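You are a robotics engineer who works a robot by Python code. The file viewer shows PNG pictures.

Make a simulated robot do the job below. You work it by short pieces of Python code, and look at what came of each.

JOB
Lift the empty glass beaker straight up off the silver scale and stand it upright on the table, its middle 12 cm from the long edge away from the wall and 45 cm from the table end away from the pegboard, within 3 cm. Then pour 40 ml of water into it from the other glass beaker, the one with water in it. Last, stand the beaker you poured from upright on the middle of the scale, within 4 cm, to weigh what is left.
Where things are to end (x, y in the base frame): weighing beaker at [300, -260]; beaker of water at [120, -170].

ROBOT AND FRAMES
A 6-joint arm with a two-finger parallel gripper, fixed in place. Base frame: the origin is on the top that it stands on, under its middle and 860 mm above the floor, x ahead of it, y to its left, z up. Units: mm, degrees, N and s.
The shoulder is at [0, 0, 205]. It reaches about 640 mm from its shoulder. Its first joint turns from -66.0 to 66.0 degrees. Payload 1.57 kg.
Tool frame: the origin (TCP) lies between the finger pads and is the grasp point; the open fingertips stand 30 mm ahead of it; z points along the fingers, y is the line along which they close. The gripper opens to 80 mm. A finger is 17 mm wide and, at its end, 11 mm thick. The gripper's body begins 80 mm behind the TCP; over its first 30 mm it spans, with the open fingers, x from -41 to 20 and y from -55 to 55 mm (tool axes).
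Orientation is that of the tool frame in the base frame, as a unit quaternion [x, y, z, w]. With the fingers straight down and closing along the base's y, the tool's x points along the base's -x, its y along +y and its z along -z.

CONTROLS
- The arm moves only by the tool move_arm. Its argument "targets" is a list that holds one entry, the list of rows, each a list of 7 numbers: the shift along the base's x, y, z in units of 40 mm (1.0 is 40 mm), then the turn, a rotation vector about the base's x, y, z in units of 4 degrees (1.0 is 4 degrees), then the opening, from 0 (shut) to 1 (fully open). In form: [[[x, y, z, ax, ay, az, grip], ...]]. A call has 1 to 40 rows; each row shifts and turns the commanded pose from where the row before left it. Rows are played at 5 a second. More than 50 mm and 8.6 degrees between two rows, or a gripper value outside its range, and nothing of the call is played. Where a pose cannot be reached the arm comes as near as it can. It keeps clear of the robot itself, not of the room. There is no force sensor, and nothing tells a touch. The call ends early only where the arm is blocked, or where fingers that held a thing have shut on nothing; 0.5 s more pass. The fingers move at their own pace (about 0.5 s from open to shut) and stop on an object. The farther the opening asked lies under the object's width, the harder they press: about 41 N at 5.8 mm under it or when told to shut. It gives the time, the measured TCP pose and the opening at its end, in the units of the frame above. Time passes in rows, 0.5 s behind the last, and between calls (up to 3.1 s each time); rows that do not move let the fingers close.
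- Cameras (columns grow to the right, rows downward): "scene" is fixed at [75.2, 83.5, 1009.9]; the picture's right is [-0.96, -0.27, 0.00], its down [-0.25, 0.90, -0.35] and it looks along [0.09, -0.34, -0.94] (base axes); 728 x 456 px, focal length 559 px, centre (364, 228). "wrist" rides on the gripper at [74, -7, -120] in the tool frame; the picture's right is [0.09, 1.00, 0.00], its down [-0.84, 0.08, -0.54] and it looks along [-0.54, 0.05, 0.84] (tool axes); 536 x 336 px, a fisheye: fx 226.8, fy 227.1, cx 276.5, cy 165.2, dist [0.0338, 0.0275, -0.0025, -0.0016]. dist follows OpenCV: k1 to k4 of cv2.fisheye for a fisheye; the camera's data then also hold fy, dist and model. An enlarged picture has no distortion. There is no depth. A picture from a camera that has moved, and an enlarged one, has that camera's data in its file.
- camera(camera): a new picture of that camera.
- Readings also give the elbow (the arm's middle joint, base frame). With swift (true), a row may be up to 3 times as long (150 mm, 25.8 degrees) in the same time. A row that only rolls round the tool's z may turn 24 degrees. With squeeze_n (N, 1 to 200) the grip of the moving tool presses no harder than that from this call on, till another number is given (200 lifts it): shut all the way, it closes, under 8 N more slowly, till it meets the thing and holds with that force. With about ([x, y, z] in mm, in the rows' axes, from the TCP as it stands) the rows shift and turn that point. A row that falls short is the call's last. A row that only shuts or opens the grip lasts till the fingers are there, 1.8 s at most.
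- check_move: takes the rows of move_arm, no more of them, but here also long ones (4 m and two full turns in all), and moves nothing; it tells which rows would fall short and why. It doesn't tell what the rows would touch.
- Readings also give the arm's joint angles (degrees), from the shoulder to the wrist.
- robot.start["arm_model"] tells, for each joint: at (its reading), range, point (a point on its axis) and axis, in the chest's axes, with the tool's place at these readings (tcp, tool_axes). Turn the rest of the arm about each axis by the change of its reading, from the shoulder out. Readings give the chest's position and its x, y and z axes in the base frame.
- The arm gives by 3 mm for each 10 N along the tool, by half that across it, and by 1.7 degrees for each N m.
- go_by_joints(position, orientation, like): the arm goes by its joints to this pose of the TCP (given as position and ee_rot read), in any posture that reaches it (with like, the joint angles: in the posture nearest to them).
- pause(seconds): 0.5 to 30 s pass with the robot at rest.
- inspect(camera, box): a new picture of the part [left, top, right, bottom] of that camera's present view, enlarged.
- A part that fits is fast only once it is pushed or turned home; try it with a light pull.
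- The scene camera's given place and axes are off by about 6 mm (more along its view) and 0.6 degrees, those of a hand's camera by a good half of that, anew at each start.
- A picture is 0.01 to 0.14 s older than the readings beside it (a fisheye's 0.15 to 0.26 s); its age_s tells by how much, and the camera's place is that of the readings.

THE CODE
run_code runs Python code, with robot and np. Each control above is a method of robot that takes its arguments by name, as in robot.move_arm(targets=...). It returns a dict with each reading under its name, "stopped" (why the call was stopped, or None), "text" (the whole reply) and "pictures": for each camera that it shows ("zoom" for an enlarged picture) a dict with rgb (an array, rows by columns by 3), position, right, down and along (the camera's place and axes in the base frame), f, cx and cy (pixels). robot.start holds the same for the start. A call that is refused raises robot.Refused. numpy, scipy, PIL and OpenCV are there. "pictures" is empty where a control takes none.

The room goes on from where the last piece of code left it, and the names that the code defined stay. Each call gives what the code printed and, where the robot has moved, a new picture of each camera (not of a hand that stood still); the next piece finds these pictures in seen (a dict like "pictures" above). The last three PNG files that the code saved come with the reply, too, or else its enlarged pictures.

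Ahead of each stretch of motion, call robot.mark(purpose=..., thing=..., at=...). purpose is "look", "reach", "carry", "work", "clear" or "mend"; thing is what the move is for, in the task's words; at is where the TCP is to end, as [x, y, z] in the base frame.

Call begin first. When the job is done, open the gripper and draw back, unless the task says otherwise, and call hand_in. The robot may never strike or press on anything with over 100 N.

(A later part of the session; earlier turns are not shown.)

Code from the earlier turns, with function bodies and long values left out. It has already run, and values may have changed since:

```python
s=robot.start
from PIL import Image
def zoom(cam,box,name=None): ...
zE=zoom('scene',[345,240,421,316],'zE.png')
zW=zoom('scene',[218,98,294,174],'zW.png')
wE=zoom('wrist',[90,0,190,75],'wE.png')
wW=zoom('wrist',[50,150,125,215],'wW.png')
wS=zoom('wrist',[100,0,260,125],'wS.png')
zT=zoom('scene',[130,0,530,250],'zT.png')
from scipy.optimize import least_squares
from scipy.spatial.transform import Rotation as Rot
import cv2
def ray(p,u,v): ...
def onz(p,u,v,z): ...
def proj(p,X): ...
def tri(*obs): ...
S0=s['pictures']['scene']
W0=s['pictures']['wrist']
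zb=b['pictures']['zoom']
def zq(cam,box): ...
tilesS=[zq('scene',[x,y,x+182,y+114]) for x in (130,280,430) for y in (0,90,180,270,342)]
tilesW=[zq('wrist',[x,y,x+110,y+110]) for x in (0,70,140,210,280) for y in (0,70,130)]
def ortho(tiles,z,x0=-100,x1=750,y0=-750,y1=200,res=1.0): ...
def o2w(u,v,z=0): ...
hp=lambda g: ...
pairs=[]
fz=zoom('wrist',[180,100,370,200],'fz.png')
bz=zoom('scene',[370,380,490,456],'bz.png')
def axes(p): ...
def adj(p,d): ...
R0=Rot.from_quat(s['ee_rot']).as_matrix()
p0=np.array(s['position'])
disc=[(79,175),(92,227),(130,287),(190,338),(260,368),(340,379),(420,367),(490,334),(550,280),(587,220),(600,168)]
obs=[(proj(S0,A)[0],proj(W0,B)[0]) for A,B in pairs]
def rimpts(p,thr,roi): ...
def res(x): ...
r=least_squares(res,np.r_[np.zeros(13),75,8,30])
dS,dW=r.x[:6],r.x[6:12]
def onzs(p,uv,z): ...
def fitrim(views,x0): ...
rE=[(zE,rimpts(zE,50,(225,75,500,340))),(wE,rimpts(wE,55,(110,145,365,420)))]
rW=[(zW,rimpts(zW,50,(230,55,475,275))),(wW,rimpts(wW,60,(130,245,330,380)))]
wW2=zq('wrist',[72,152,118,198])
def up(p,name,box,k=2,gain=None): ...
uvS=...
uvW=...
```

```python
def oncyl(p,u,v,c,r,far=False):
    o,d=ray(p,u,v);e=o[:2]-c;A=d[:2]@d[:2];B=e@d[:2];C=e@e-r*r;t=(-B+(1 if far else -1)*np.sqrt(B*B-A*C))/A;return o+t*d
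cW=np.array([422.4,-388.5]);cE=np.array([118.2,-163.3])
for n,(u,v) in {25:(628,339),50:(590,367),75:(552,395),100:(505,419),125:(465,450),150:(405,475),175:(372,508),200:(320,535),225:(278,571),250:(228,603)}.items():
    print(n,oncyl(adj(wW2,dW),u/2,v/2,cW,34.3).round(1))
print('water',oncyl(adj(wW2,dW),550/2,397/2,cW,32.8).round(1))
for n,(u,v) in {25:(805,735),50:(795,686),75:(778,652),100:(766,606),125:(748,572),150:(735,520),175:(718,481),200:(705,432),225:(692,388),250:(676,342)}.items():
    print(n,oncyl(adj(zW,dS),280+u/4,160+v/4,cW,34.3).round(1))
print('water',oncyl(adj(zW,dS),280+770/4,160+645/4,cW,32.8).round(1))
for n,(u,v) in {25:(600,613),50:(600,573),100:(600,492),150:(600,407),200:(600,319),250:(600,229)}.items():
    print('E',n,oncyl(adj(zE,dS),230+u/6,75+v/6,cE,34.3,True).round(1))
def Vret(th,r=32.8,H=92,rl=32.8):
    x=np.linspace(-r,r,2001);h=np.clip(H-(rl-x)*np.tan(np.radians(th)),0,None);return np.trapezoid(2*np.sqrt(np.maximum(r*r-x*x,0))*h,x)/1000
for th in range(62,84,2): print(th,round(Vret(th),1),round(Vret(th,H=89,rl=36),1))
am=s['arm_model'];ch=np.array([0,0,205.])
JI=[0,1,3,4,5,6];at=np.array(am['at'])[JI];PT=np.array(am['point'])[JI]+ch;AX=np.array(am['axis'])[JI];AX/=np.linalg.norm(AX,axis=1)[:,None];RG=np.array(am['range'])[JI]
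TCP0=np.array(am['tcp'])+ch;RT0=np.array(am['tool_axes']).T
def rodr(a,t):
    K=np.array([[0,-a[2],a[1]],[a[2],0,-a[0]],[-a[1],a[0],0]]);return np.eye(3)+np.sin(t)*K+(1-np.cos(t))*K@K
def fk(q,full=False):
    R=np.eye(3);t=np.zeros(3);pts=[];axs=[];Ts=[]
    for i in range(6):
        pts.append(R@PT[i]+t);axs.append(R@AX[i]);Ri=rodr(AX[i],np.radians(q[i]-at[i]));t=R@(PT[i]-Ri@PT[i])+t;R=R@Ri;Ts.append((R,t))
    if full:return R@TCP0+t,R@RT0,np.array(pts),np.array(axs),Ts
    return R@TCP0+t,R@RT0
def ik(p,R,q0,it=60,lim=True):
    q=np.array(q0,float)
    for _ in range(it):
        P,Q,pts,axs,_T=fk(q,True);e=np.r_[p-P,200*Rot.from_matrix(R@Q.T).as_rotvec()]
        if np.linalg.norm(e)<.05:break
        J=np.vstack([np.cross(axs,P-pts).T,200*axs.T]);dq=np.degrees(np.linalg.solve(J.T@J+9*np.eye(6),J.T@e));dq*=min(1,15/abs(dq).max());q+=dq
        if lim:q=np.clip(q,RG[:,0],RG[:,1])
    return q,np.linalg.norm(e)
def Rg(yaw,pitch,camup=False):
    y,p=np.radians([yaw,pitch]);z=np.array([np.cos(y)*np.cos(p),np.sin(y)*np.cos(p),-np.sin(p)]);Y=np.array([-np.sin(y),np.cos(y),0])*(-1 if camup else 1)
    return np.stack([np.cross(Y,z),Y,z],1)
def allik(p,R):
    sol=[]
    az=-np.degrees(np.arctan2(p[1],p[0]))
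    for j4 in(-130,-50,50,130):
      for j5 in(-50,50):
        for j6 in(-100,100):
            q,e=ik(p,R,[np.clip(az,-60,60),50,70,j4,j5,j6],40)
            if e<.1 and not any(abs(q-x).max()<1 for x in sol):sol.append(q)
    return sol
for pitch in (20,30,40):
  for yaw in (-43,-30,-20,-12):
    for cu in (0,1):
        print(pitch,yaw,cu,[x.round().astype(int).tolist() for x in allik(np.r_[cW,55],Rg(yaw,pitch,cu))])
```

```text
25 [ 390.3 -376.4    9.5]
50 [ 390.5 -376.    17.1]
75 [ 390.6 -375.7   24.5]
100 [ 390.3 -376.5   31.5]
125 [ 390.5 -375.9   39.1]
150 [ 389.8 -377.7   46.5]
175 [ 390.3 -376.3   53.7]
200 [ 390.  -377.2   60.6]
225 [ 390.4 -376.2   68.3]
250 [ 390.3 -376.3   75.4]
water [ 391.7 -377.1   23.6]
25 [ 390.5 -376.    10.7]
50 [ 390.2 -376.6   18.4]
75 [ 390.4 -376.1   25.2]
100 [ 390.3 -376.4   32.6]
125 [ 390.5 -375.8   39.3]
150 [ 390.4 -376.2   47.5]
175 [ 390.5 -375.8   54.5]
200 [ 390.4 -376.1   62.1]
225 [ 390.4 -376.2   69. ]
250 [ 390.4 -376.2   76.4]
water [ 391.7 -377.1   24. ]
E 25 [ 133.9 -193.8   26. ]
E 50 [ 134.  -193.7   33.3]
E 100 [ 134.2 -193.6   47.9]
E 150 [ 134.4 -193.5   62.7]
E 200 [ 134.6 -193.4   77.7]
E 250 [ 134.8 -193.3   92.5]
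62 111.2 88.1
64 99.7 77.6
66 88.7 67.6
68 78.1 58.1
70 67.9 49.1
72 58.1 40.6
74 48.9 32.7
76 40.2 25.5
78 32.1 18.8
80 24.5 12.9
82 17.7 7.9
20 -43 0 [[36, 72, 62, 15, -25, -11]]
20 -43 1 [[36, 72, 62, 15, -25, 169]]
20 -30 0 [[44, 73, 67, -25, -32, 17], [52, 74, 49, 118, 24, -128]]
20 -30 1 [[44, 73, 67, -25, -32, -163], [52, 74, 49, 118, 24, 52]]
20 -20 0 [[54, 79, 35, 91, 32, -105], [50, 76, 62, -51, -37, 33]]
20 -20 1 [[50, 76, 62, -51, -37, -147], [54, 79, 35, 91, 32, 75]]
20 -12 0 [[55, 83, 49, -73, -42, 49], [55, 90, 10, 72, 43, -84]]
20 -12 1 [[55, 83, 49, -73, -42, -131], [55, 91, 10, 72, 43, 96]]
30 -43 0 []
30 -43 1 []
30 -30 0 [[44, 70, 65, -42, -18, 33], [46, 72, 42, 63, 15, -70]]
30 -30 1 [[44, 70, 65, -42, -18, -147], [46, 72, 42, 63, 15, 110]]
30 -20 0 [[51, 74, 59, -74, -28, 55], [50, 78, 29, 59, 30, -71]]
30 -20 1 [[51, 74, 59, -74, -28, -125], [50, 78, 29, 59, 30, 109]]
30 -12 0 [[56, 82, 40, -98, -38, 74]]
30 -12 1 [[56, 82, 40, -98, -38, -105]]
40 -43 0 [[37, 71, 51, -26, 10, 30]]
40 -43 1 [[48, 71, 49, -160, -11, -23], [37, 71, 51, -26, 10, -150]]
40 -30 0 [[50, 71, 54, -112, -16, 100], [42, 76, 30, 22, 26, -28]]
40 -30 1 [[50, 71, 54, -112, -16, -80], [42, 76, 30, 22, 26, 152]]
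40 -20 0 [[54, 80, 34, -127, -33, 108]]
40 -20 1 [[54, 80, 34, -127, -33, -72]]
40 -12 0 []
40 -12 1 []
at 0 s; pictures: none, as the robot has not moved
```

```python
from scipy.spatial.transform import Slerp, RotationSpline
from scipy.interpolate import CubicSpline, PchipInterpolator
cmd={'p':np.array([187.7,34.3,268.3]),'R':RT0.copy(),'g':1.0}
cmd['R']=Rot.from_matrix(RT0).as_matrix()
def rows_of(poses,grips=None,start=None):
    p,R=(cmd['p'],cmd['R']) if start is None else start;rows=[]
    for i,(P,Q) in enumerate(poses):
        g=cmd['g'] if grips is None else (grips if np.isscalar(grips) else grips[i])
        rows.append([float(x) for x in np.r_[(P-p)/40,np.degrees(Rot.from_matrix(Q@R.T).as_rotvec())/4,g]]);p,R=P,Q
    return rows
def ease(n,a=.3):
    t=(np.arange(n*20)+.5)/(n*20);v=np.minimum(1,np.minimum(t,1-t)/a);v=np.sin(v*np.pi/2)**2;c=np.cumsum(v);return (c/c[-1])[19::20]
def bez(ctrl,u):
    c=np.array(ctrl,float)
    while len(c)>1:c=c[:-1]*(1-u)+c[1:]*u
    return c[0]
def curve(ctrl,R0_,R1_,n,r0=0,r1=1):
    us=np.linspace(0,1,300);P=np.array([bez(ctrl,u) for u in us]);L=np.r_[0,np.cumsum(np.linalg.norm(np.diff(P,axis=0),axis=1))];L/=L[-1]
    sl=Slerp([0,1],Rot.from_matrix([R0_,R1_]))
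    return [(bez(ctrl,np.interp(e,L,us)),sl(np.clip((e-r0)/(r1-r0),0,1)).as_matrix()) for e in ease(n)]
log=[]
def play(poses,grips=None,**kw):
    rows=rows_of(poses,grips);r=robot.move_arm(targets=[rows],**kw)
    cmd['p'],cmd['R'],cmd['g']=np.array(poses[-1][0],float),poses[-1][1],rows[-1][6]
    print(r['text'],'| stopped:',r['stopped']);q=np.array(r['joint angles'])[JI]
    print('cmd',cmd['p'].round(1),'fk',fk(q)[0].round(1),'rot err',np.degrees(Rot.from_matrix(Rot.from_quat(r['ee_rot']).as_matrix()@cmd['R'].T).as_rotvec()).round(2));log.append(r);return r
RE=Rg(-8,90)
ps=curve([cmd['p'],[140,-110,240],[118.2,-163.3,210],[118.2,-163.3,165]],cmd['R'],RE,11)
print(robot.check_move(targets=[rows_of(ps+[(np.array([118.2,-163.3,92]),RE),(np.array([118.2,-163.3,140]),RE),(np.array([300,-260,120]),RE),(np.array([300,-260,72]),RE)])])['text'])
```

```text
every row is in reach
at 0 s; pictures: scene, wrist
```

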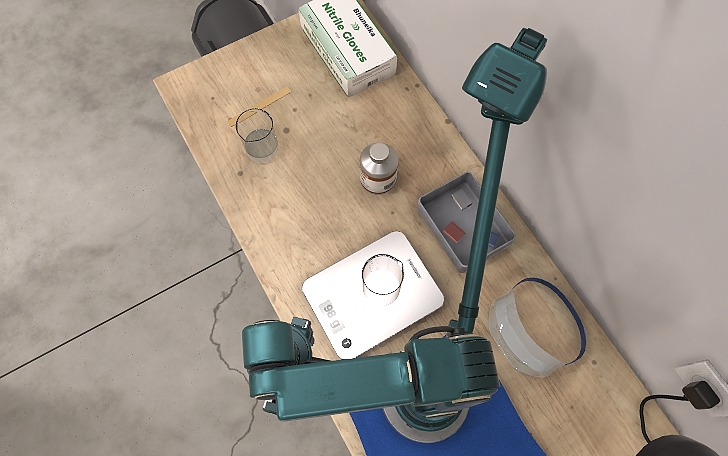

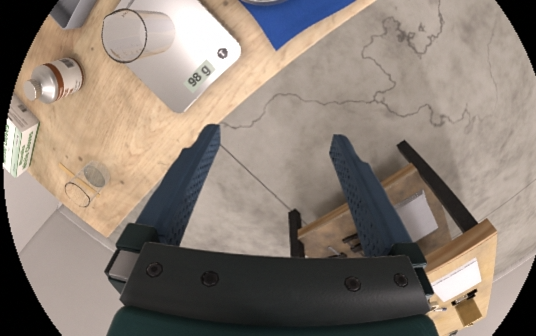

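```python
robot.mark(purpose='reach',thing='empty glass beaker',at=[118,-163,92])
r=play(ps,1.0)
W1=robot.camera(camera='wrist')['pictures']['wrist'];print({k:v for k,v in W1.items() if k!='rgb'})
c=proj(adj(W1,dW),[118.2,-163.3,113])[0];print(c)
w1=zoom('wrist',[int(c[0]-85),max(0,int(c[1]-90)),int(c[0]+85),int(c[1]+70)],'w1.png')
```

```text
t: 2.5
position: [118.0, -161.3, 165.1]
ee_rot: [0.069, 0.998, 0.003, 0.0]
opening: 80.1
joint angles: [42.2, -3.7, 0.0, 116.3, 0.3, 67.5, -34.4]
elbow: [7.5, -6.0, 432.5]
joints allow a turn about the tool's z of: [200.0, -130.0]
chest position: [-0.5, -0.5, 204.7]
chest axes: [[1.0, 0.0, 0.0], [0.0, 1.0, 0.0], [0.0, 0.0, 1.0]] | stopped: None
cmd [ 118.2 -163.3  165. ] fk [ 118.6 -160.7  166.1] rot err [ 0.34 -0.02  0.09]
{'position': array([  45.4, -157.2,  286.5]), 'right': array([0.0454, 0.9989, 0.006 ]), 'down': array([ 0.8393, -0.0415,  0.542 ]), 'along': array([ 0.5418, -0.0196, -0.8403]), 'f': 226.8, 'cx': 276.5, 'cy': 165.2, 'fy': 227.1, 'dist': array([ 0.0338,  0.0275, -0.0025, -0.0016]), 'model': 'fisheye', 'age_s': 0.22}
[272.63671387 126.89518945]
2.72 times; it has an f, cx and cy of its own {'position': array([  45.4, -157.2,  286.5]), 'right': array([0.0454, 0.9989, 0.006 ]), 'down': array([ 0.8393, -0.0415,  0.542 ]), 'along': array([ 0.5418, -0.0196, -0.8403]), 'f': 617.5, 'cx': 283.2, 'cy': 427.9, 'age_s': 0.22} (536, 536, 3)
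at 3 s; pictures: scene, wrist, w1.png
```

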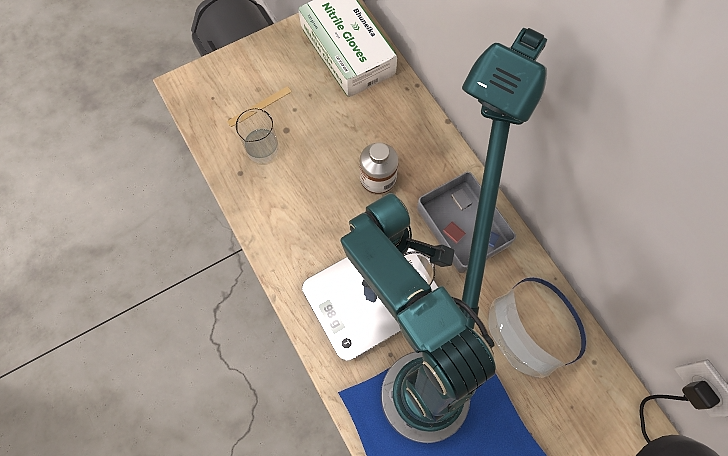

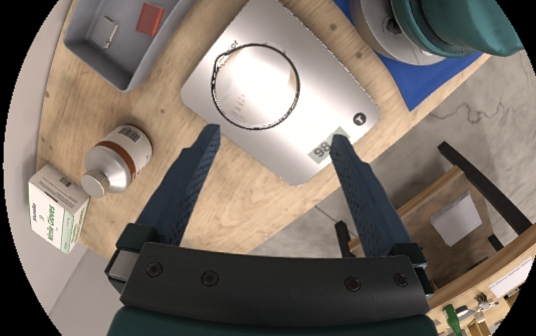

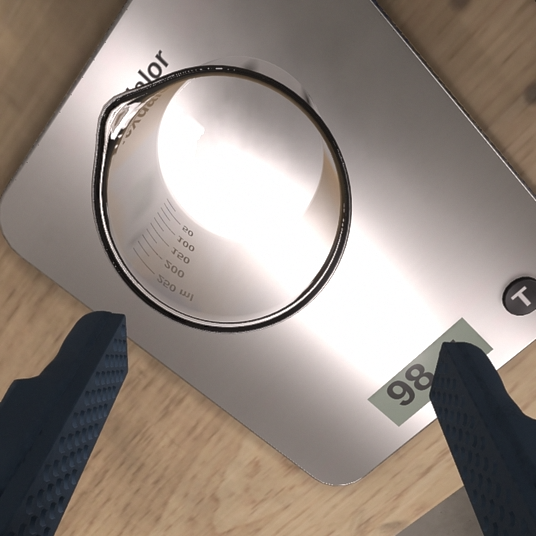

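```python
z1=zoom('scene',[335,195,475,315],'z1.png')
p=adj(w1,dW);uv=rimpts(w1,45,(85,55,360,340));uv=uv[~((uv[:,0]<135)&(uv[:,1]>305))]
for z in (108,111,114):
    P=onzs(p,uv,z);q=least_squares(lambda c:np.hypot(*(P[:,:2]-c[:2]).T)-c[2],[85,-175,34],loss='cauchy',f_scale=.7).x;print(z,q.round(1))
print('T',tri((adj(zb,dS),292,374),(adj(wS,dW),443,311),(p,521,296)))
w1b=zoom('wrist',[160,0,400,200],'w1b.png')
o1=ortho([adj(w1b,dW)],20,-30,290,-310,0,.5);o0=ortho([adj(zb,dS)],20,-30,290,-310,0,.5)
Image.fromarray(np.hstack([o0,o1])).save('cmp.png')
```

```text
3.80 times; it has an f, cx and cy of its own {'position': array([  75.2,   83.5, 1009.9]), 'right': array([-0.9625, -0.2712,  0.    ]), 'down': array([-0.2541,  0.9017, -0.3497]), 'along': array([ 0.0949, -0.3366, -0.9368]), 'f': 2124.7, 'cx': 208.2, 'cy': 125.4, 'age_s': 0.069} (456, 728, 3)
108 [  87.9 -175.3   34. ]
111 [  87.2 -175.    33.4]
114 [  86.5 -174.7   32.8]
T (array([153.4, -53.5,  14.5]), [0.8, 0.7, 0.5])
1.71 times; it has an f, cx and cy of its own {'position': array([  45.4, -157.2,  286.5]), 'right': array([0.0454, 0.9989, 0.006 ]), 'down': array([ 0.8393, -0.0415,  0.542 ]), 'along': array([ 0.5418, -0.0196, -0.8403]), 'f': 387.8, 'cx': 258.5, 'cy': 420.3, 'age_s': 0.22} (536, 536, 3)
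at 3 s; pictures: z1.png, w1b.png, cmp.png
```

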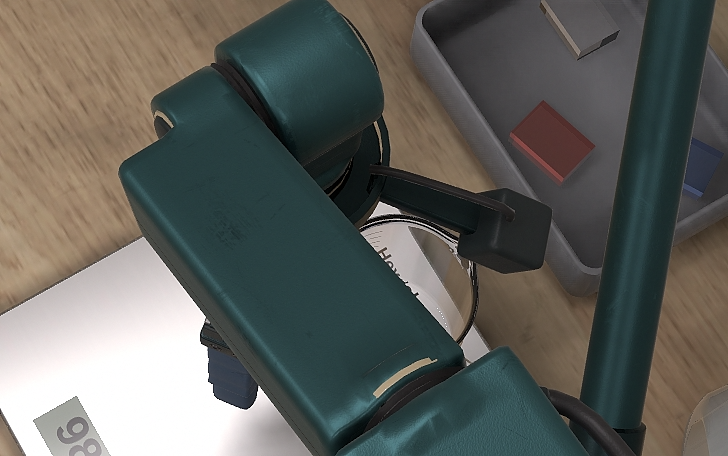

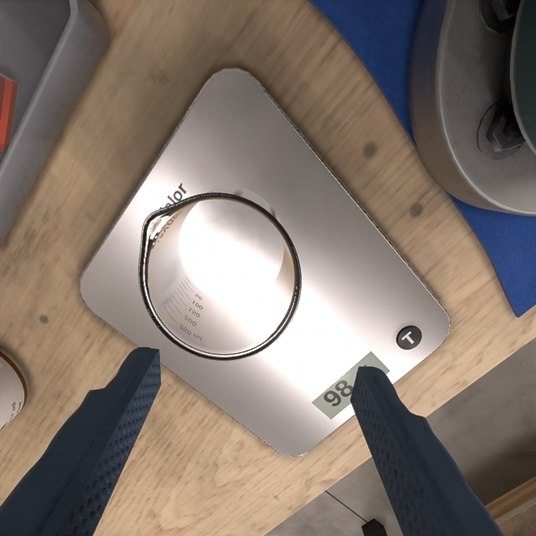

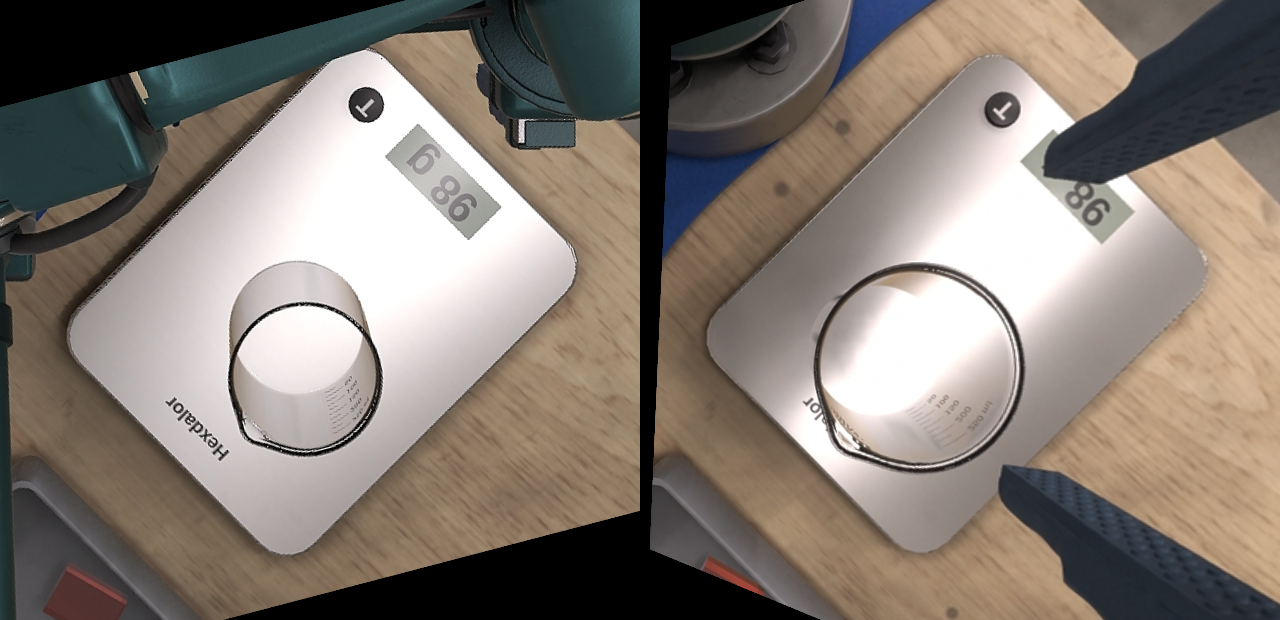

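```python
tilesW1=[zq('wrist',[x,y,x+110,y+110]) for x in (30,100,170,240,310) for y in (0,70,140)]
def matches(tA,tB,z,locs,h=12,sr=10,res=.5,thr=.6):
    out=[]
    for (x,y) in locs:
        A=ortho(tA,z,x-h,x+h+res/2,y-h-res/2,y+h,res);B=ortho(tB,z,x-h-sr,x+h+sr+res/2,y-h-sr-res/2,y+h+sr,res)
        f=lambda im:(lambda g:cv2.GaussianBlur(g,(0,0),1.5)-cv2.GaussianBlur(g,(0,0),12))(cv2.cvtColor(im,cv2.COLOR_RGB2GRAY).astype(np.float32))
        m=cv2.matchTemplate(f(B),f(A),cv2.TM_CCOEFF_NORMED);m2=cv2.resize(m,None,fx=5,fy=5,interpolation=cv2.INTER_CUBIC)
        j,i=np.unravel_index(m2.argmax(),m2.shape);dx,dy=((i+.5)/5-.5)*res-sr,-(((j+.5)/5-.5)*res-sr)
        out.append((np.array([x+dx,y+dy,z]),float(m.max())))
    return out
tl=[(390,-443),(388,-494),(447,-324),(564,-474),(133,-325),(74,-554),(165,-615),(369,-537),(280,-240),(340,-260),(280,-360),(300,-450),(200,-300),(100,-480),(260,-200),(350,-320),(230,-240)]
sl_=[(148,-58),(180,-88),(197,-106),(55,-215),(72,-232),(110,-283),(252,-139),(2,-178)]
feats=[]
for locs,z,tA,h in ((tl,0,tilesS,14),(sl_,15,[zb],12)):
    m0=matches(tA,tilesW if z==0 else [wS],z,locs,h);m1=matches(tA,tilesW1 if z==0 else [w1b],z,locs,h)
    for L,a0,a1 in zip(locs,m0,m1):
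        print(L,z,(a0[0][:2]-L).round(1),round(a0[1],2),(a1[0][:2]-L).round(1),round(a1[1],2))
        feats.append(dict(z=z,X=np.array([*L,z],float),S=proj(S0,[*L,z])[0],W0=proj(W0,a0[0])[0] if a0[1]>.75 else None,W1=proj(W1,a1[0])[0] if a1[1]>.75 else None))
m=matches(tilesW,tilesW1,0,[(72,-57),(38,-91)],9)
for L,a1 in zip([(72,-57),(38,-91)],m):
    print(L,(a1[0][:2]-L).round(1),a1[1]); feats.append(dict(z=0,X=np.array([*L,0.]),S=None,W0=proj(W0,[*L,0])[0],W1=proj(W1,a1[0])[0]))
feats=[f for f in feats if sum(f[k] is not None for k in('S','W0','W1'))>1]
def res(x):
    cams=dict(S=adj(S0,x[:6]),W0=adj(W0,x[6:12]+x[12:18]),W1=adj(W1,x[6:12]+x[18:24]));out=[]
    for i,f in enumerate(feats):
        X=np.r_[x[27+2*i:29+2*i],x[24] if f['z']==0 else x[25]]
        for k in cams:
            if f[k] is not None: out+=list((proj(cams[k],X)[0]-f[k])/.2)
    B=adj(bz,x[:6]);P=np.array([onz(B,u,v,15) for u,v in disc]);out+=list((np.hypot(P[:,0],P[:,1])-x[26])/4)
    sg=[1,1,1,.15,.15,.15]
    return out+list(x[:6]/[4,4,7,.4,.4,.4])+list(x[6:12]/[2.2,2.2,3.5,.25,.25,.25])+list(x[12:18]/sg)+list(x[18:24]/sg)+[x[24]/1.5]
rr=least_squares(res,np.r_[np.zeros(25),15,76,np.concatenate([f['X'][:2] for f in feats])],loss='soft_l1',f_scale=2);x=rr.x
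print(x[:6].round(2),x[6:12].round(2),x[12:18].round(2),x[18:24].round(2),x[24:27].round(2));print(np.round(rr.fun,1))
xb=x.copy()
```

```text
(390, -443) 0 [ 2.8 -5.3] 0.9 [-10.2  10.2] 0.3
(388, -494) 0 [ 2.1 -5.8] 0.88 [ -8.3 -10.2] 0.32
(447, -324) 0 [ 4.8 -5.7] 0.99 [ 1.7 -5.3] 0.36
(564, -474) 0 [ 3.8 -9.2] 0.92 [-10.2  10.2] 0.0
(133, -325) 0 [ 1.2 -0.2] 0.99 [-0.3  4.3] 0.99
(74, -554) 0 [-3.7 -1.3] 0.68 [-4.8  7.3] 0.91
(165, -615) 0 [-3.3 -3.2] 0.94 [-7.2  5.1] 0.96
(369, -537) 0 [ 0.8 -6.2] 0.8 [-5.1 -0.7] 0.96
(280, -240) 0 [ 4.3 -1.3] 0.86 [2.4 0.8] 0.95
(340, -260) 0 [ 5.2 -3.3] 0.84 [ 2.3 -0.8] 0.9
(280, -360) 0 [ 2.3 -3.2] 0.95 [7.8 8.7] 0.43
(300, -450) 0 [ 1.6 -3.8] 0.62 [-3.2  0.8] 0.96
(200, -300) 0 [ 2.8 -1.2] 0.76 [-0.2 -6.2] 0.34
(100, -480) 0 [-1.8 -0.8] 0.95 [-3.9  5.7] 0.95
(260, -200) 0 [ 5.3 -0.7] 0.86 [3.3 1.2] 0.85
(350, -320) 0 [ 3.7 -3.8] 0.87 [  7.3 -10.2] 0.45
(230, -240) 0 [ 3.7 -0.9] 0.9 [2.6 1.7] 0.79
(148, -58) 15 [5.7 2.1] 0.97 [7.3 7.2] 0.87
(180, -88) 15 [5.8 1. ] 0.86 [6.8 5.2] 0.41
(197, -106) 15 [5.8 0.6] 0.57 [6.8 4.7] 0.87
(55, -215) 15 [1.5 0.9] 0.95 [-10.2 -10.2] 0.39
(72, -232) 15 [-4.3  6.4] 0.42 [-2.2  4.7] 0.43
(110, -283) 15 [7.6 1.6] 0.69 [1.2 4.7] 0.93
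(252, -139) 15 [ 0.7 -2.7] 0.55 [-0.8 -3.2] 0.5
(2, -178) 15 [ 10.2 -10.2] -0.03 [2.1 6.8] 0.92
(72, -57) [0.4 2.7] 0.9484396576881409
(38, -91) [0.4 2.4] 0.8845619559288025
[-2.12  0.08 -5.6  -0.09 -0.1   0.94] [ 0.69  0.24  1.65 -0.02 -0.   -0.17] [ 0.19 -0.75  0.73 -0.01  0.05  0.15] [-0.05  0.81 -0.57  0.   -0.05 -0.25] [-0.1  19.24 76.54]
[-0.5  0.2 -0.5 -0.4 -0.6  0.2 -0.5 -0.5  0.4 -0.1  0.3  0.4  0.3 -0.
  0.1  0.5  0.1  0.2  0.7  0.1 -0.5  0.1 -0.5  0.1 -0.4 -0.3  0.8 -0.2
 -0.   0.1  0.6  0.3  0.  -0.2 -0.3 -0.2  0.5  0.1 -0.1  0.3 -0.4  0.1
  0.  -0.1 -0.3 -0.3  0.4 -0.5 -0.   0.   0.2 -0.2  0.4  0.1  0.3  0.1
 -0.   0.4 -0.3 -0.4  0.3 -0.5  0.5  0.1  0.2  0.3 -0.   0.2 -0.5 -0.
 -0.5 -0.9  0.3  0.3  0.3 -0.   0.1  0.3 -0.4 -0.2  0.2  0.5 -0.  -1.
 -0.2  0.5  0.4  0.2 -0.8 -0.3  0.1  0.1 -0.1  0.1  0.3  0.1  0.   0.3
  0.   0.1 -0.1  0.   0.1  1.3 -0.7  0.4  0.2 -2.2  0.9 -0.2  0.3  0.
 -0.2 -0.  -0.8  0.1  0.6 -0.1 -0.4  0.1  0.2  0.  -0.2 -0.4 -0.3 -0.1
  0.2  0.5  0.4 -0.5  0.  -0.8 -0.2 -0.2  2.4  0.3  0.1  0.5 -0.1 -0.
 -0.7  0.2 -0.8  0.7 -0.1  0.3  1.  -0.1  0.8 -0.6  0.  -0.3 -1.7 -0.1]
at 3 s; pictures: 065_zoom.png, 066_zoom.png, 067_zoom.png
```

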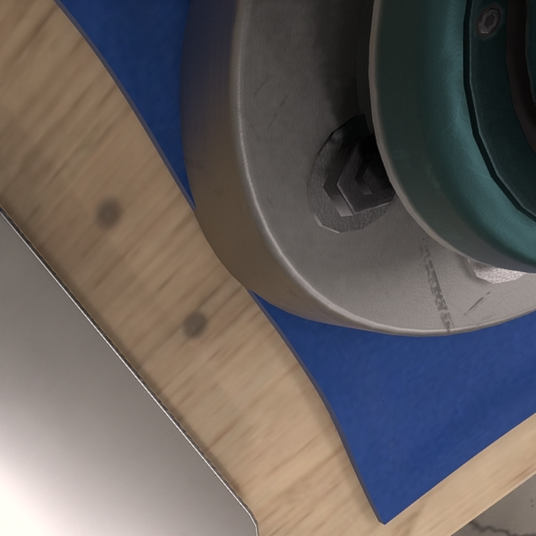

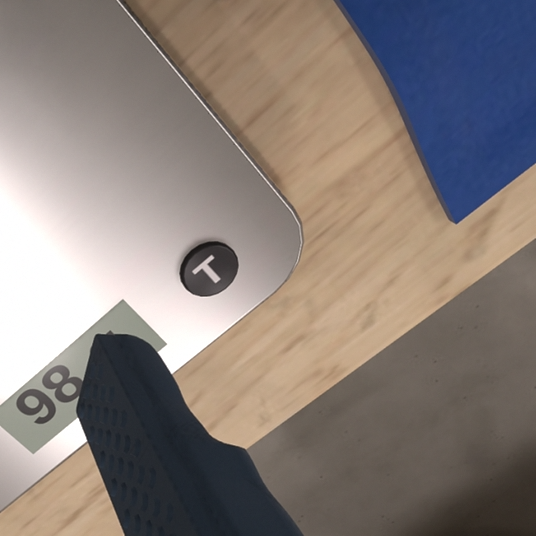

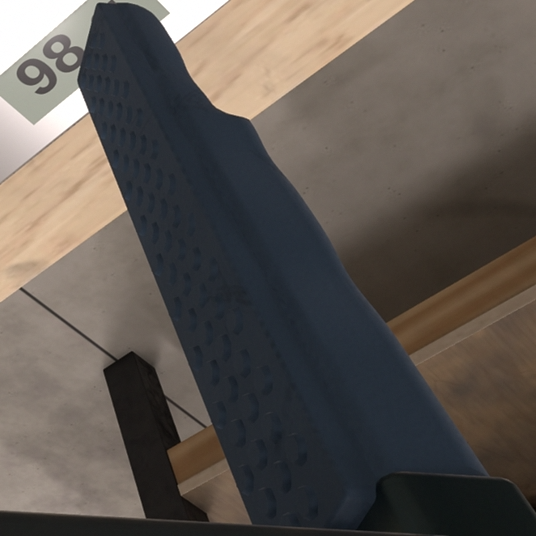

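```python
dS=xb[:6];dW=xb[6:12];dW0=dW+xb[12:18];dW1=dW+xb[18:24]
for nm,rr_,x0 in (('E0',rE,[120,-168,110,34]),('W',rW,[428,-392,92,34])):
    print(nm,fitrim([(adj(rr_[0][0],dS),rr_[0][1]),(adj(rr_[1][0],dW0),rr_[1][1])],x0).round(1))
print('water',fitrim([(adj(zW,dS),uvS),(adj(wW,dW0),uvW)],[422,-388,30,32]))
w1c=zq('wrist',[187,36,357,196])
def circ(p,uv,z,c0):
    P=onzs(p,uv,z);return least_squares(lambda c:np.hypot(*(P[:,:2]-c[:2]).T)-c[2],[*c0,34],loss='cauchy',f_scale=.7).x
for w in (w1,w1c):
    uv=rimpts(w,45,(85,55,360,340));uv=uv[~((uv[:,0]<135)&(uv[:,1]>305))]
    for z in (108,111): print(z,circ(adj(w,dW1),uv,z,[85,-175]).round(1))
uvz=np.array([(362,226),(385,218),(410,217),(440,228),(474,268),(477,295),(471,322),(460,341)],float)
print('scene',circ(adj(z1,dS),uvz,109,[85,-175]))
R1=Rot.from_quat(log[-1]['ee_rot']).as_matrix();p1=np.array(log[-1]['position'])
for u,v in [(125,315),(128,372),(442,343),(429,396)]:
    P=onz(adj(w1,dW1),u,v,p1[2]-30);print(P.round(1),(R1.T@(P-p1)).round(1))
print('cam in tool',R1.T@(W1['position']-p1))
cs=np.array([onz(adj(zb,dS),u,v,19) for u,v in [(150,198),(449,25),(600,255),(287,435)]]);print(cs.round(1),cs.mean(0))
A=onz(adj(zT,dS),42,146,0);B=onz(adj(S0,dS),352,456,0);C=onz(adj(zT,dS),306,25,0)
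e1=(B-A)/np.linalg.norm(B-A);e2=(C-A)/np.linalg.norm(C-A);print(A,e1,e2,A+450*e1+120*e2)
Image.fromarray(w1c['rgb']).save('w1c.png')
```

```text
E0 [ 117.7 -164.1  113.8   34.3]
W [ 424.8 -390.9   94.6   34.7]
water [ 422.03792916 -387.87820431   29.76271932   32.4802592 ]
108 [  89.6 -175.2   35.1]
111 [  88.9 -174.8   34.5]
108 [  89.7 -175.2   35.1]
111 [  88.9 -174.8   34.5]
scene [  67.3299819  -184.42257966   33.92363264]
[ 107.7 -200.1  135.1] [  4.8 -40.   29.8]
[ 124.4 -202.2  135.1] [-11.9 -39.9  29.8]
[ 119.1 -116.8  135.1] [ 5.  44.1 30.3]
[ 135.3 -118.8  135.1] [-11.3  44.3  30.3]
cam in tool [  72.52368986   -5.20373211 -121.40331783]
[[ 264.3 -131.8   19. ]
 [ 116.4 -285.7   19. ]
 [  -4.9 -166.8   19. ]
 [ 146.9  -18.2   19. ]] [ 130.68510135 -150.63022564   19.        ]
[ 707.75142812 -489.3338744     0.        ] [-0.70663435  0.7075789   0.        ] [-7.08840863e-01 -7.05368436e-01 -3.22264942e-16] [ 3.04705067e+02 -2.55567583e+02 -3.86717930e-14]
at 3 s; pictures: w1c.png
```

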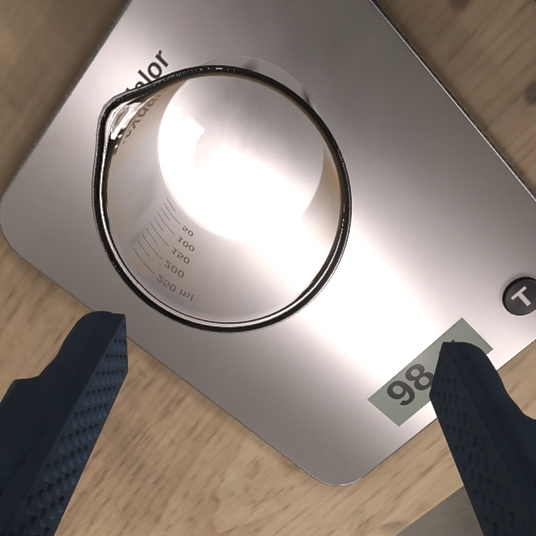

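```python
r=robot.pause(seconds=1.0);print(r['text']);log.append(r)
z2=zoom('scene',[365,225,475,315],'z2.png')
w2=zoom('wrist',[160,0,400,200],'w2.png')
```

```text
t: 3.5
position: [118.2, -161.3, 165.3]
ee_rot: [0.07, 0.998, 0.003, 0.0]
opening: 80.1
joint angles: [42.1, -3.7, 0.0, 116.3, 0.2, 67.5, -34.3]
elbow: [6.8, -6.5, 435.1]
chest position: [-0.5, -0.5, 204.7]
chest axes: [[1.0, 0.0, 0.0], [0.0, 1.0, 0.0], [0.0, 0.0, 1.0]]
5.07 times; it has an f, cx and cy of its own {'position': array([  75.2,   83.5, 1009.9]), 'right': array([-0.9625, -0.2712,  0.    ]), 'down': array([-0.2541,  0.9017, -0.3497]), 'along': array([ 0.0949, -0.3366, -0.9368]), 'f': 2832.9, 'cx': 80.3, 'cy': 15.2, 'age_s': 0.067} (456, 728, 3)
1.71 times; it has an f, cx and cy of its own {'position': array([  45.5, -157. ,  286.7]), 'right': array([0.0465, 0.9989, 0.0047]), 'down': array([ 0.8389, -0.0417,  0.5426]), 'along': array([ 0.5423, -0.0212, -0.8399]), 'f': 387.8, 'cx': 258.5, 'cy': 420.3, 'age_s': 0.219} (536, 536, 3)
at 4 s; pictures: scene, wrist, z2.png, w2.png
```

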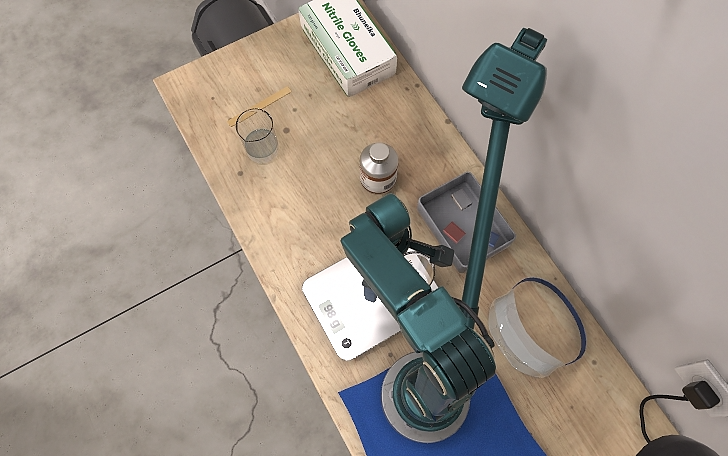

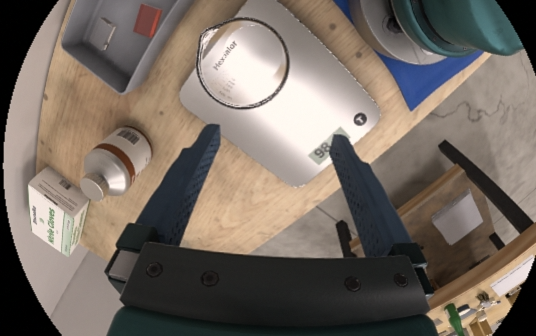

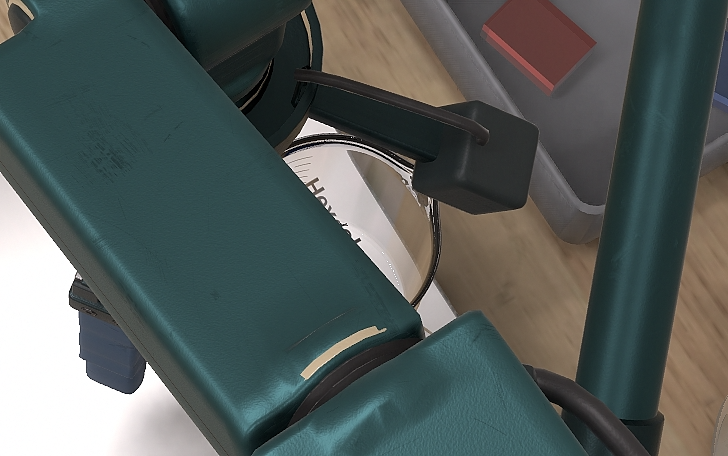

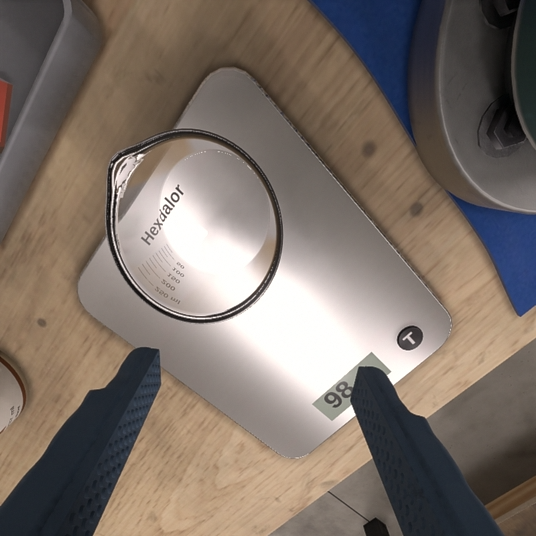

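```python
W1=robot.camera(camera='wrist')['pictures']['wrist']
tilesW1=[zq('wrist',[x,y,x+110,y+110]) for x in (30,100,170,240,310) for y in (0,70,140)]
feats=[]
for locs,z,tA,h in ((tl,0,tilesS,14),([(180,-88),(197,-106),(55,-215),(72,-232),(110,-283),(2,-178)],15,[zb],12)):
    m0=matches(tA,tilesW if z==0 else [wS],z,locs,h);m1=matches(tA,tilesW1 if z==0 else [w2],z,locs,h)
    for L,a0,a1 in zip(locs,m0,m1):
        feats.append(dict(z=z,X=np.array([*L,z],float),S=proj(S0,[*L,z])[0],W0=proj(W0,a0[0])[0] if a0[1]>.75 else None,W1=proj(W1,a1[0])[0] if a1[1]>.75 else None))
m=matches(tilesW,tilesW1,0,[(72,-57),(38,-91)],9)
for L,a1 in zip([(72,-57),(38,-91)],m):
    feats.append(dict(z=0,X=np.array([*L,0.]),S=None,W0=proj(W0,[*L,0])[0],W1=proj(W1,a1[0])[0]))
feats=[f for f in feats if sum(f[k] is not None for k in('S','W0','W1'))>1]
rr=least_squares(res,np.r_[np.zeros(25),15,76,np.concatenate([f['X'][:2] for f in feats])],loss='soft_l1',f_scale=2);x=rr.x
print(x[:6].round(2),x[6:12].round(2),x[12:18].round(2),x[18:24].round(2),x[24:27].round(2),rr.cost)
xb=x.copy();dS=xb[:6];dW=xb[6:12];dW0=dW+xb[12:18];dW1=dW+xb[18:24]
for nm,rr_,x0 in (('E0',rE,[120,-168,110,34]),('W',rW,[428,-392,92,34])):
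    print(nm,fitrim([(adj(rr_[0][0],dS),rr_[0][1]),(adj(rr_[1][0],dW0),rr_[1][1])],x0).round(1))
uv=rimpts(w2,45,(100,120,292,328))
for z in (108,111,114): print(z,circ(adj(w2,dW1),uv,z,[65,-185]).round(1))
uvz=np.array([(290,146),(315,138),(345,138),(380,151),(436,215),(437,250),(430,281),(416,303)],float)
print('scene',circ(adj(z2,dS),uvz,111,[65,-185]))
R1=Rot.from_quat(log[-1]['ee_rot']).as_matrix();p1=np.array(log[-1]['position'])
w2c=zq('wrist',[187,36,357,196])
for u,v in [(125,315),(128,372),(442,343),(429,396)]:
    P=onz(adj(w2c,dW1),u,v,p1[2]-30);print(P.round(1),(R1.T@(P-p1)).round(1))
print('spout',onz(adj(w2,dW1),111,160,110))
qn=np.array(log[-1]['joint angles'])[JI]
for yaw in (-8,-20,10):
    print(yaw,ik(np.array([67,-184,92.]),Rg(yaw,90),qn))
print(robot.check_move(targets=[rows_of([(np.array([67,-184,160.]),RE),(np.array([67,-184,92.]),RE),(np.array([67,-184,140.]),RE)])])['text'])
Image.fromarray(w2c['rgb']).save('w2c.png')
```

```text
[-2.06  0.22 -3.92 -0.11 -0.13  0.86] [ 0.72 -0.5   3.06  0.01  0.07 -0.06] [ 0.21 -0.38 -0.22 -0.05  0.02 -0.04] [-0.06  0.27  0.46  0.05  0.    0.02] [ 0.35 19.34 76.35] 16.538120776020094
E0 [ 118.  -163.6  113.9   34.2]
W [ 424.8 -389.4   94.7   34.6]
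108 [  69.6 -182.7   35.1]
111 [  69.3 -182.3   34.5]
114 [  68.9 -181.8   33.9]
scene [  68.80385339 -182.12616662   34.51754817]
[ 106.6 -198.7  135.3] [  6.2 -38.8  29.8]
[ 122.9 -200.9  135.3] [-10.2 -38.8  29.8]
[ 118.3 -117.   135.3] [ 6.  43.7 30.3]
[ 134.3 -119.1  135.3] [-10.   43.8  30.3]
spout [  41.62321398 -210.01539115  110.        ]
-8 (array([ 5.80704414e+01,  4.44446120e+00,  1.31798111e+02, -4.31880058e-03,
        4.37645811e+01, -5.00616610e+01]), np.float64(0.020201619663896504))
-20 (array([ 5.80703665e+01,  4.44545187e+00,  1.31796873e+02, -4.33394481e-03,
        4.37648053e+01, -3.80615625e+01]), np.float64(0.02042959156721138))
10 (array([ 5.80746417e+01,  4.44257013e+00,  1.31795114e+02, -4.41863801e-03,
        4.37697666e+01, -6.80657345e+01]), np.float64(0.0004041416151931983))
every row is in reach
at 4 s; pictures: scene, wrist, w2c.png
```

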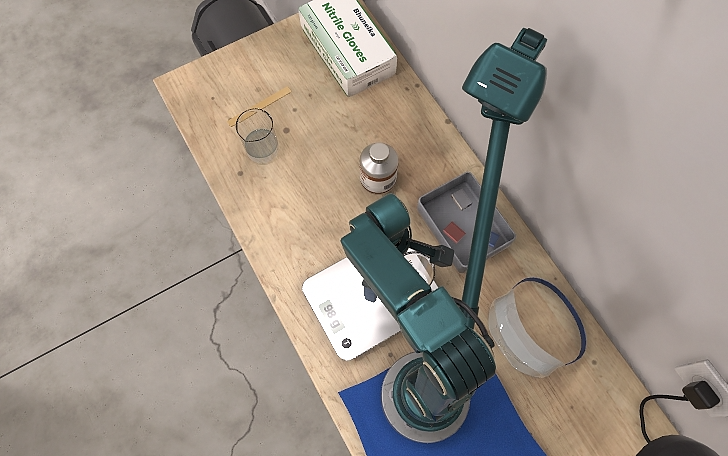

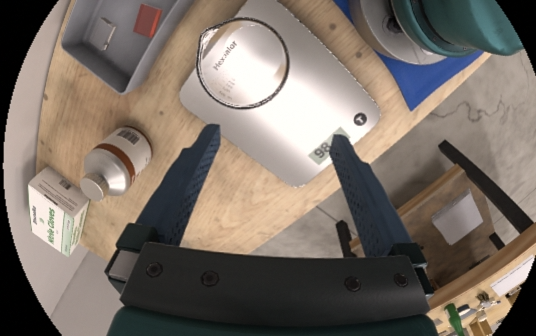

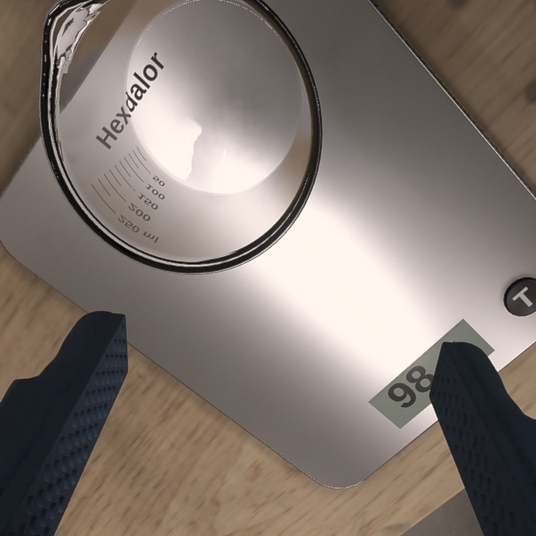

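```python
oA=ortho([adj(t,dS) for t in tilesS],0,-300,150,-750,50);oB=ortho([adj(t,dW0) for t in tilesW],0,-300,150,-750,50)
Image.fromarray(np.hstack([oA,oB])).save('cmp.png')
wp=zoom('wrist',[180,0,480,60],'wp.png')
zp=zoom('scene',[400,20,580,350],'zp.png')
```

```text
1.19 times; it has an f, cx and cy of its own {'position': array([  45.5, -157. ,  286.7]), 'right': array([0.0465, 0.9989, 0.0047]), 'down': array([ 0.8389, -0.0417,  0.5426]), 'along': array([ 0.5423, -0.0212, -0.8399]), 'f': 269.5, 'cx': 144.4, 'cy': 494.4, 'age_s': 0.219} (536, 536, 3)
1.38 times; it has an f, cx and cy of its own {'position': array([  75.2,   83.5, 1009.9]), 'right': array([-0.9625, -0.2712,  0.    ]), 'down': array([-0.2541,  0.9017, -0.3497]), 'along': array([ 0.0949, -0.3366, -0.9368]), 'f': 772.6, 'cx': 225.0, 'cy': 287.4, 'age_s': 0.067} (456, 728, 3)
at 4 s; pictures: cmp.png, wp.png, zp.png
```

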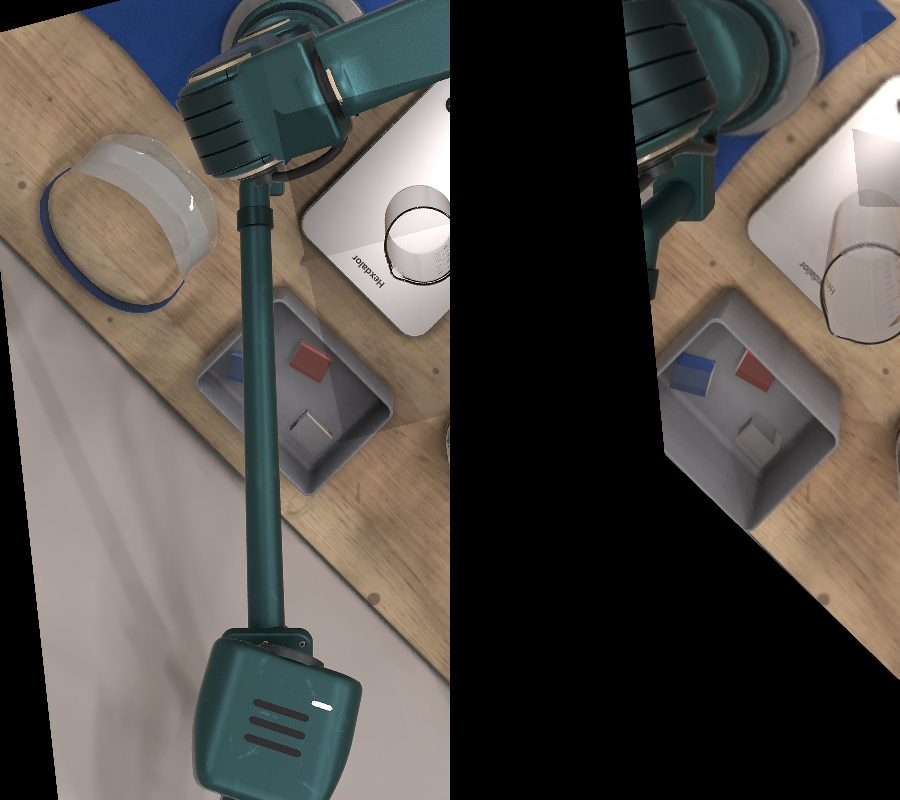

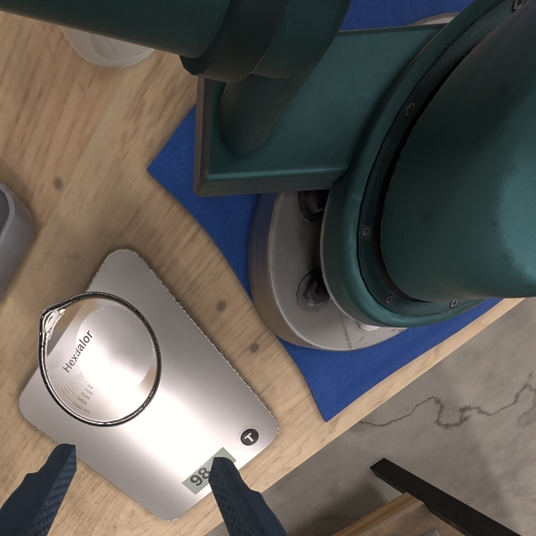

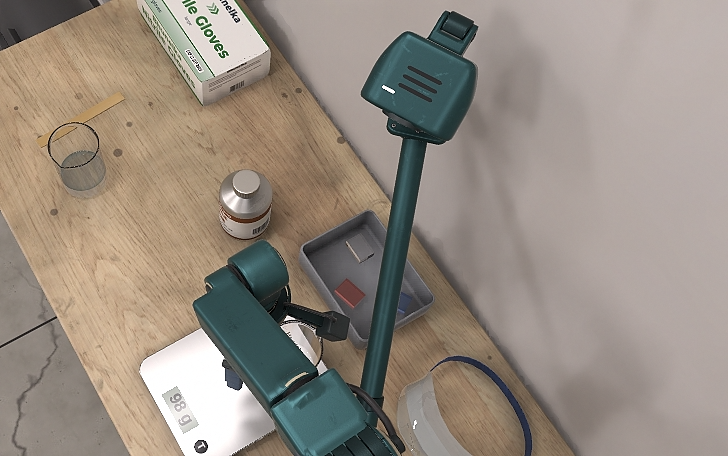

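```python
def plane(p,a_,b_):
    o,d1=ray(p,*a_);o,d2=ray(p,*b_);n=np.cross(d1,d2);n/=np.linalg.norm(n);return n,n@o
n1,c1=plane(adj(wp,dW1),(0,12),(185,57));n2,c2=plane(adj(z2,dS),(636,0),(575,395))
for y in (-120,-150,-180,-210,-250,-300):
    print(np.linalg.solve(np.array([n1,n2,[0,1,0]]),[c1,c2,y]).round(1))
print('collar +x side',tri((adj(wp,dW1),215,81),(adj(zb,dS),633,272)))
print('plate corner',tri((adj(wp,dW1),203,181),(adj(zb,dS),608,306)))
```

```text
[ -16.7 -120.   140.7]
[ -12.9 -150.   159.6]
[  -9.1 -180.   178.4]
[  -5.3 -210.   197.3]
[-2.000e-01 -2.500e+02  2.224e+02]
[   6.1 -300.   253.8]
collar +x side (array([ -13. , -130.7,  145.1]), [0.8, 0.8])
plate corner (array([  -9.5, -123.2,   85.7]), [0.5, 0.5])
at 4 s; pictures: none, as the robot has not moved
```

```python
RE=Rg(-14,90)
gE=np.array([67,-185.5,98.])
ps=curve([cmd['p'],[75,-182,166],[67,-185.5,163],[67,-185.5,149]],cmd['R'],RE,6)
print(robot.check_move(targets=[rows_of(ps+[(gE,RE)])])['text'])
robot.mark(purpose='reach',thing='empty glass beaker',at=gE.tolist())
r=play(ps,1.0)
w3=zoom('wrist',[197,60,357,220],'w3.png')
def rel_fingers(p,r):
    Rr=Rot.from_quat(r['ee_rot']).as_matrix();return Rr,np.array(r['position'])
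```

```text
every row is in reach
t: 5.2
position: [66.0, -184.7, 149.6]
ee_rot: [0.12, 0.993, 0.001, 0.002]
opening: 80.1
joint angles: [58.5, -3.4, 0.0, 121.2, 0.2, 62.2, -44.8]
elbow: [2.3, -9.0, 432.1]
joints allow a turn about the tool's z of: [210.0, -120.0]
chest position: [-0.5, -0.5, 204.7]
chest axes: [[1.0, 0.0, 0.0], [0.0, 1.0, 0.0], [0.0, 0.0, 1.0]] | stopped: None
cmd [  67.  -185.5  149. ] fk [  66.3 -184.3  149.3] rot err [ 0.09 -0.24  0.22]
3.01 times; it has an f, cx and cy of its own {'position': array([  -6.8, -172.7,  270.6]), 'right': array([0.1486, 0.9889, 0.0035]), 'down': array([ 0.8303, -0.1266,  0.5428]), 'along': array([ 0.5371, -0.0778, -0.8399]), 'f': 683.8, 'cx': 266.0, 'cy': 356.5, 'age_s': 0.21} (536, 536, 3)
at 5 s; pictures: scene, wrist, w3.png
```

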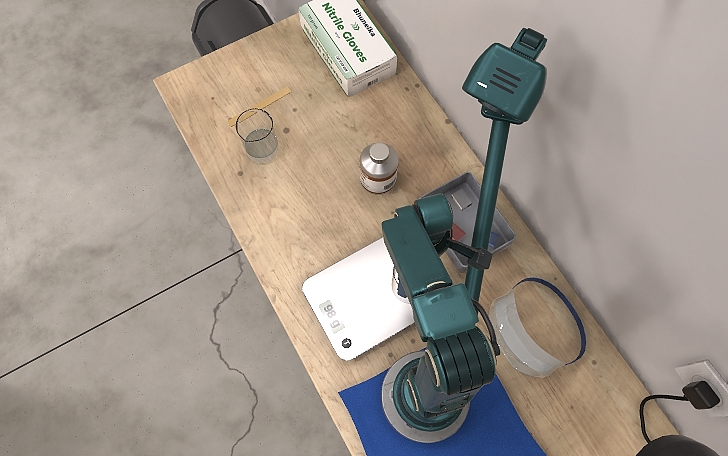

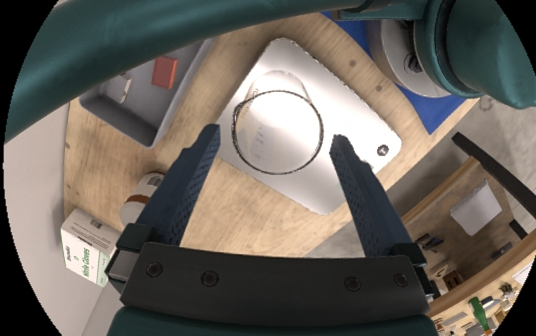

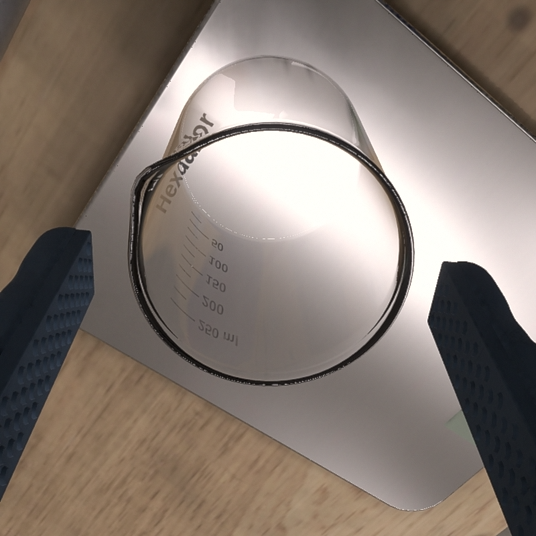

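```python
p=adj(w3,dW);uv=rimpts(w3,45,(122,115,418,392))
R1=Rot.from_quat(log[-1]['ee_rot']).as_matrix();p1=np.array(log[-1]['position'])
for z in (108,111): 
    c=circ(p,uv,z,[65,-185]);print(c.round(1),(R1.T@(np.r_[c[:2],z]-p1)).round(1))
F=np.array([R1.T@(onz(p,u,v,p1[2]-30)-p1) for u,v in [(91,231),(94,294),(443,263),(428,320)]]);print(F.round(1),F.mean(0))
W3=seen['wrist'];n1,c1=plane(adj(W3,dW),(100,83),(300,15))
for y in (-150,-170,-190,-210):
    print(np.linalg.solve(np.array([n1,n2,[0,1,0]]),[c1,c2,y]).round(1))
```

```text
[  70.2 -181.5   35.6] [-3.1  3.9 41.6]
[  68.7 -181.4   34.9] [-1.7  3.8 38.6]
[[  7.9 -38.8  29.9]
 [ -8.5 -38.8  29.9]
 [  7.3  43.9  30.1]
 [ -8.3  43.8  30.1]] [-0.3869698   2.51727846 30.00794825]
[ -12.9 -150.   160.2]
[ -11.2 -170.   165.4]
[  -9.5 -190.   170.6]
[  -7.9 -210.   175.8]
at 5 s; pictures: none, as the robot has not moved
```

```python
gE=np.array([68.3,-184.5,97.])
ps=curve([cmd['p'],[68.3,-184.5,145],[68.3,-184.5,135],gE],cmd['R'],RE,6)
r=play(ps+[ps[-1],ps[-1]],[1]*7+[0],squeeze_n=18)
w4=zoom('wrist',[187,80,367,260],'w4.png')
```

```text
t: 7.6
position: [67.3, -183.2, 97.1]
ee_rot: [0.12, 0.993, 0.001, 0.002]
opening: 70.6
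joint angles: [58.3, 3.6, 0.0, 130.8, 0.2, 45.6, -44.7]
elbow: [17.0, -32.5, 429.9]
joints allow a turn about the tool's z of: [210.0, -10.0]
chest position: [-0.5, -0.5, 204.7]
chest axes: [[1.0, 0.0, 0.0], [0.0, 1.0, 0.0], [0.0, 0.0, 1.0]] | stopped: None
cmd [  68.3 -184.5   97. ] fk [  67.  -184.4   97.4] rot err [ 0.09 -0.24  0.22]
2.69 times; it has an f, cx and cy of its own {'position': array([  -5.4, -174. ,  217.2]), 'right': array([0.148, 0.989, 0.002]), 'down': array([ 0.8292, -0.1252,  0.5448]), 'along': array([ 0.5391, -0.0789, -0.8385]), 'f': 609.6, 'cx': 266.2, 'cy': 252.3, 'age_s': 0.207} (536, 536, 3)
at 8 s; pictures: scene, wrist, w4.png
```

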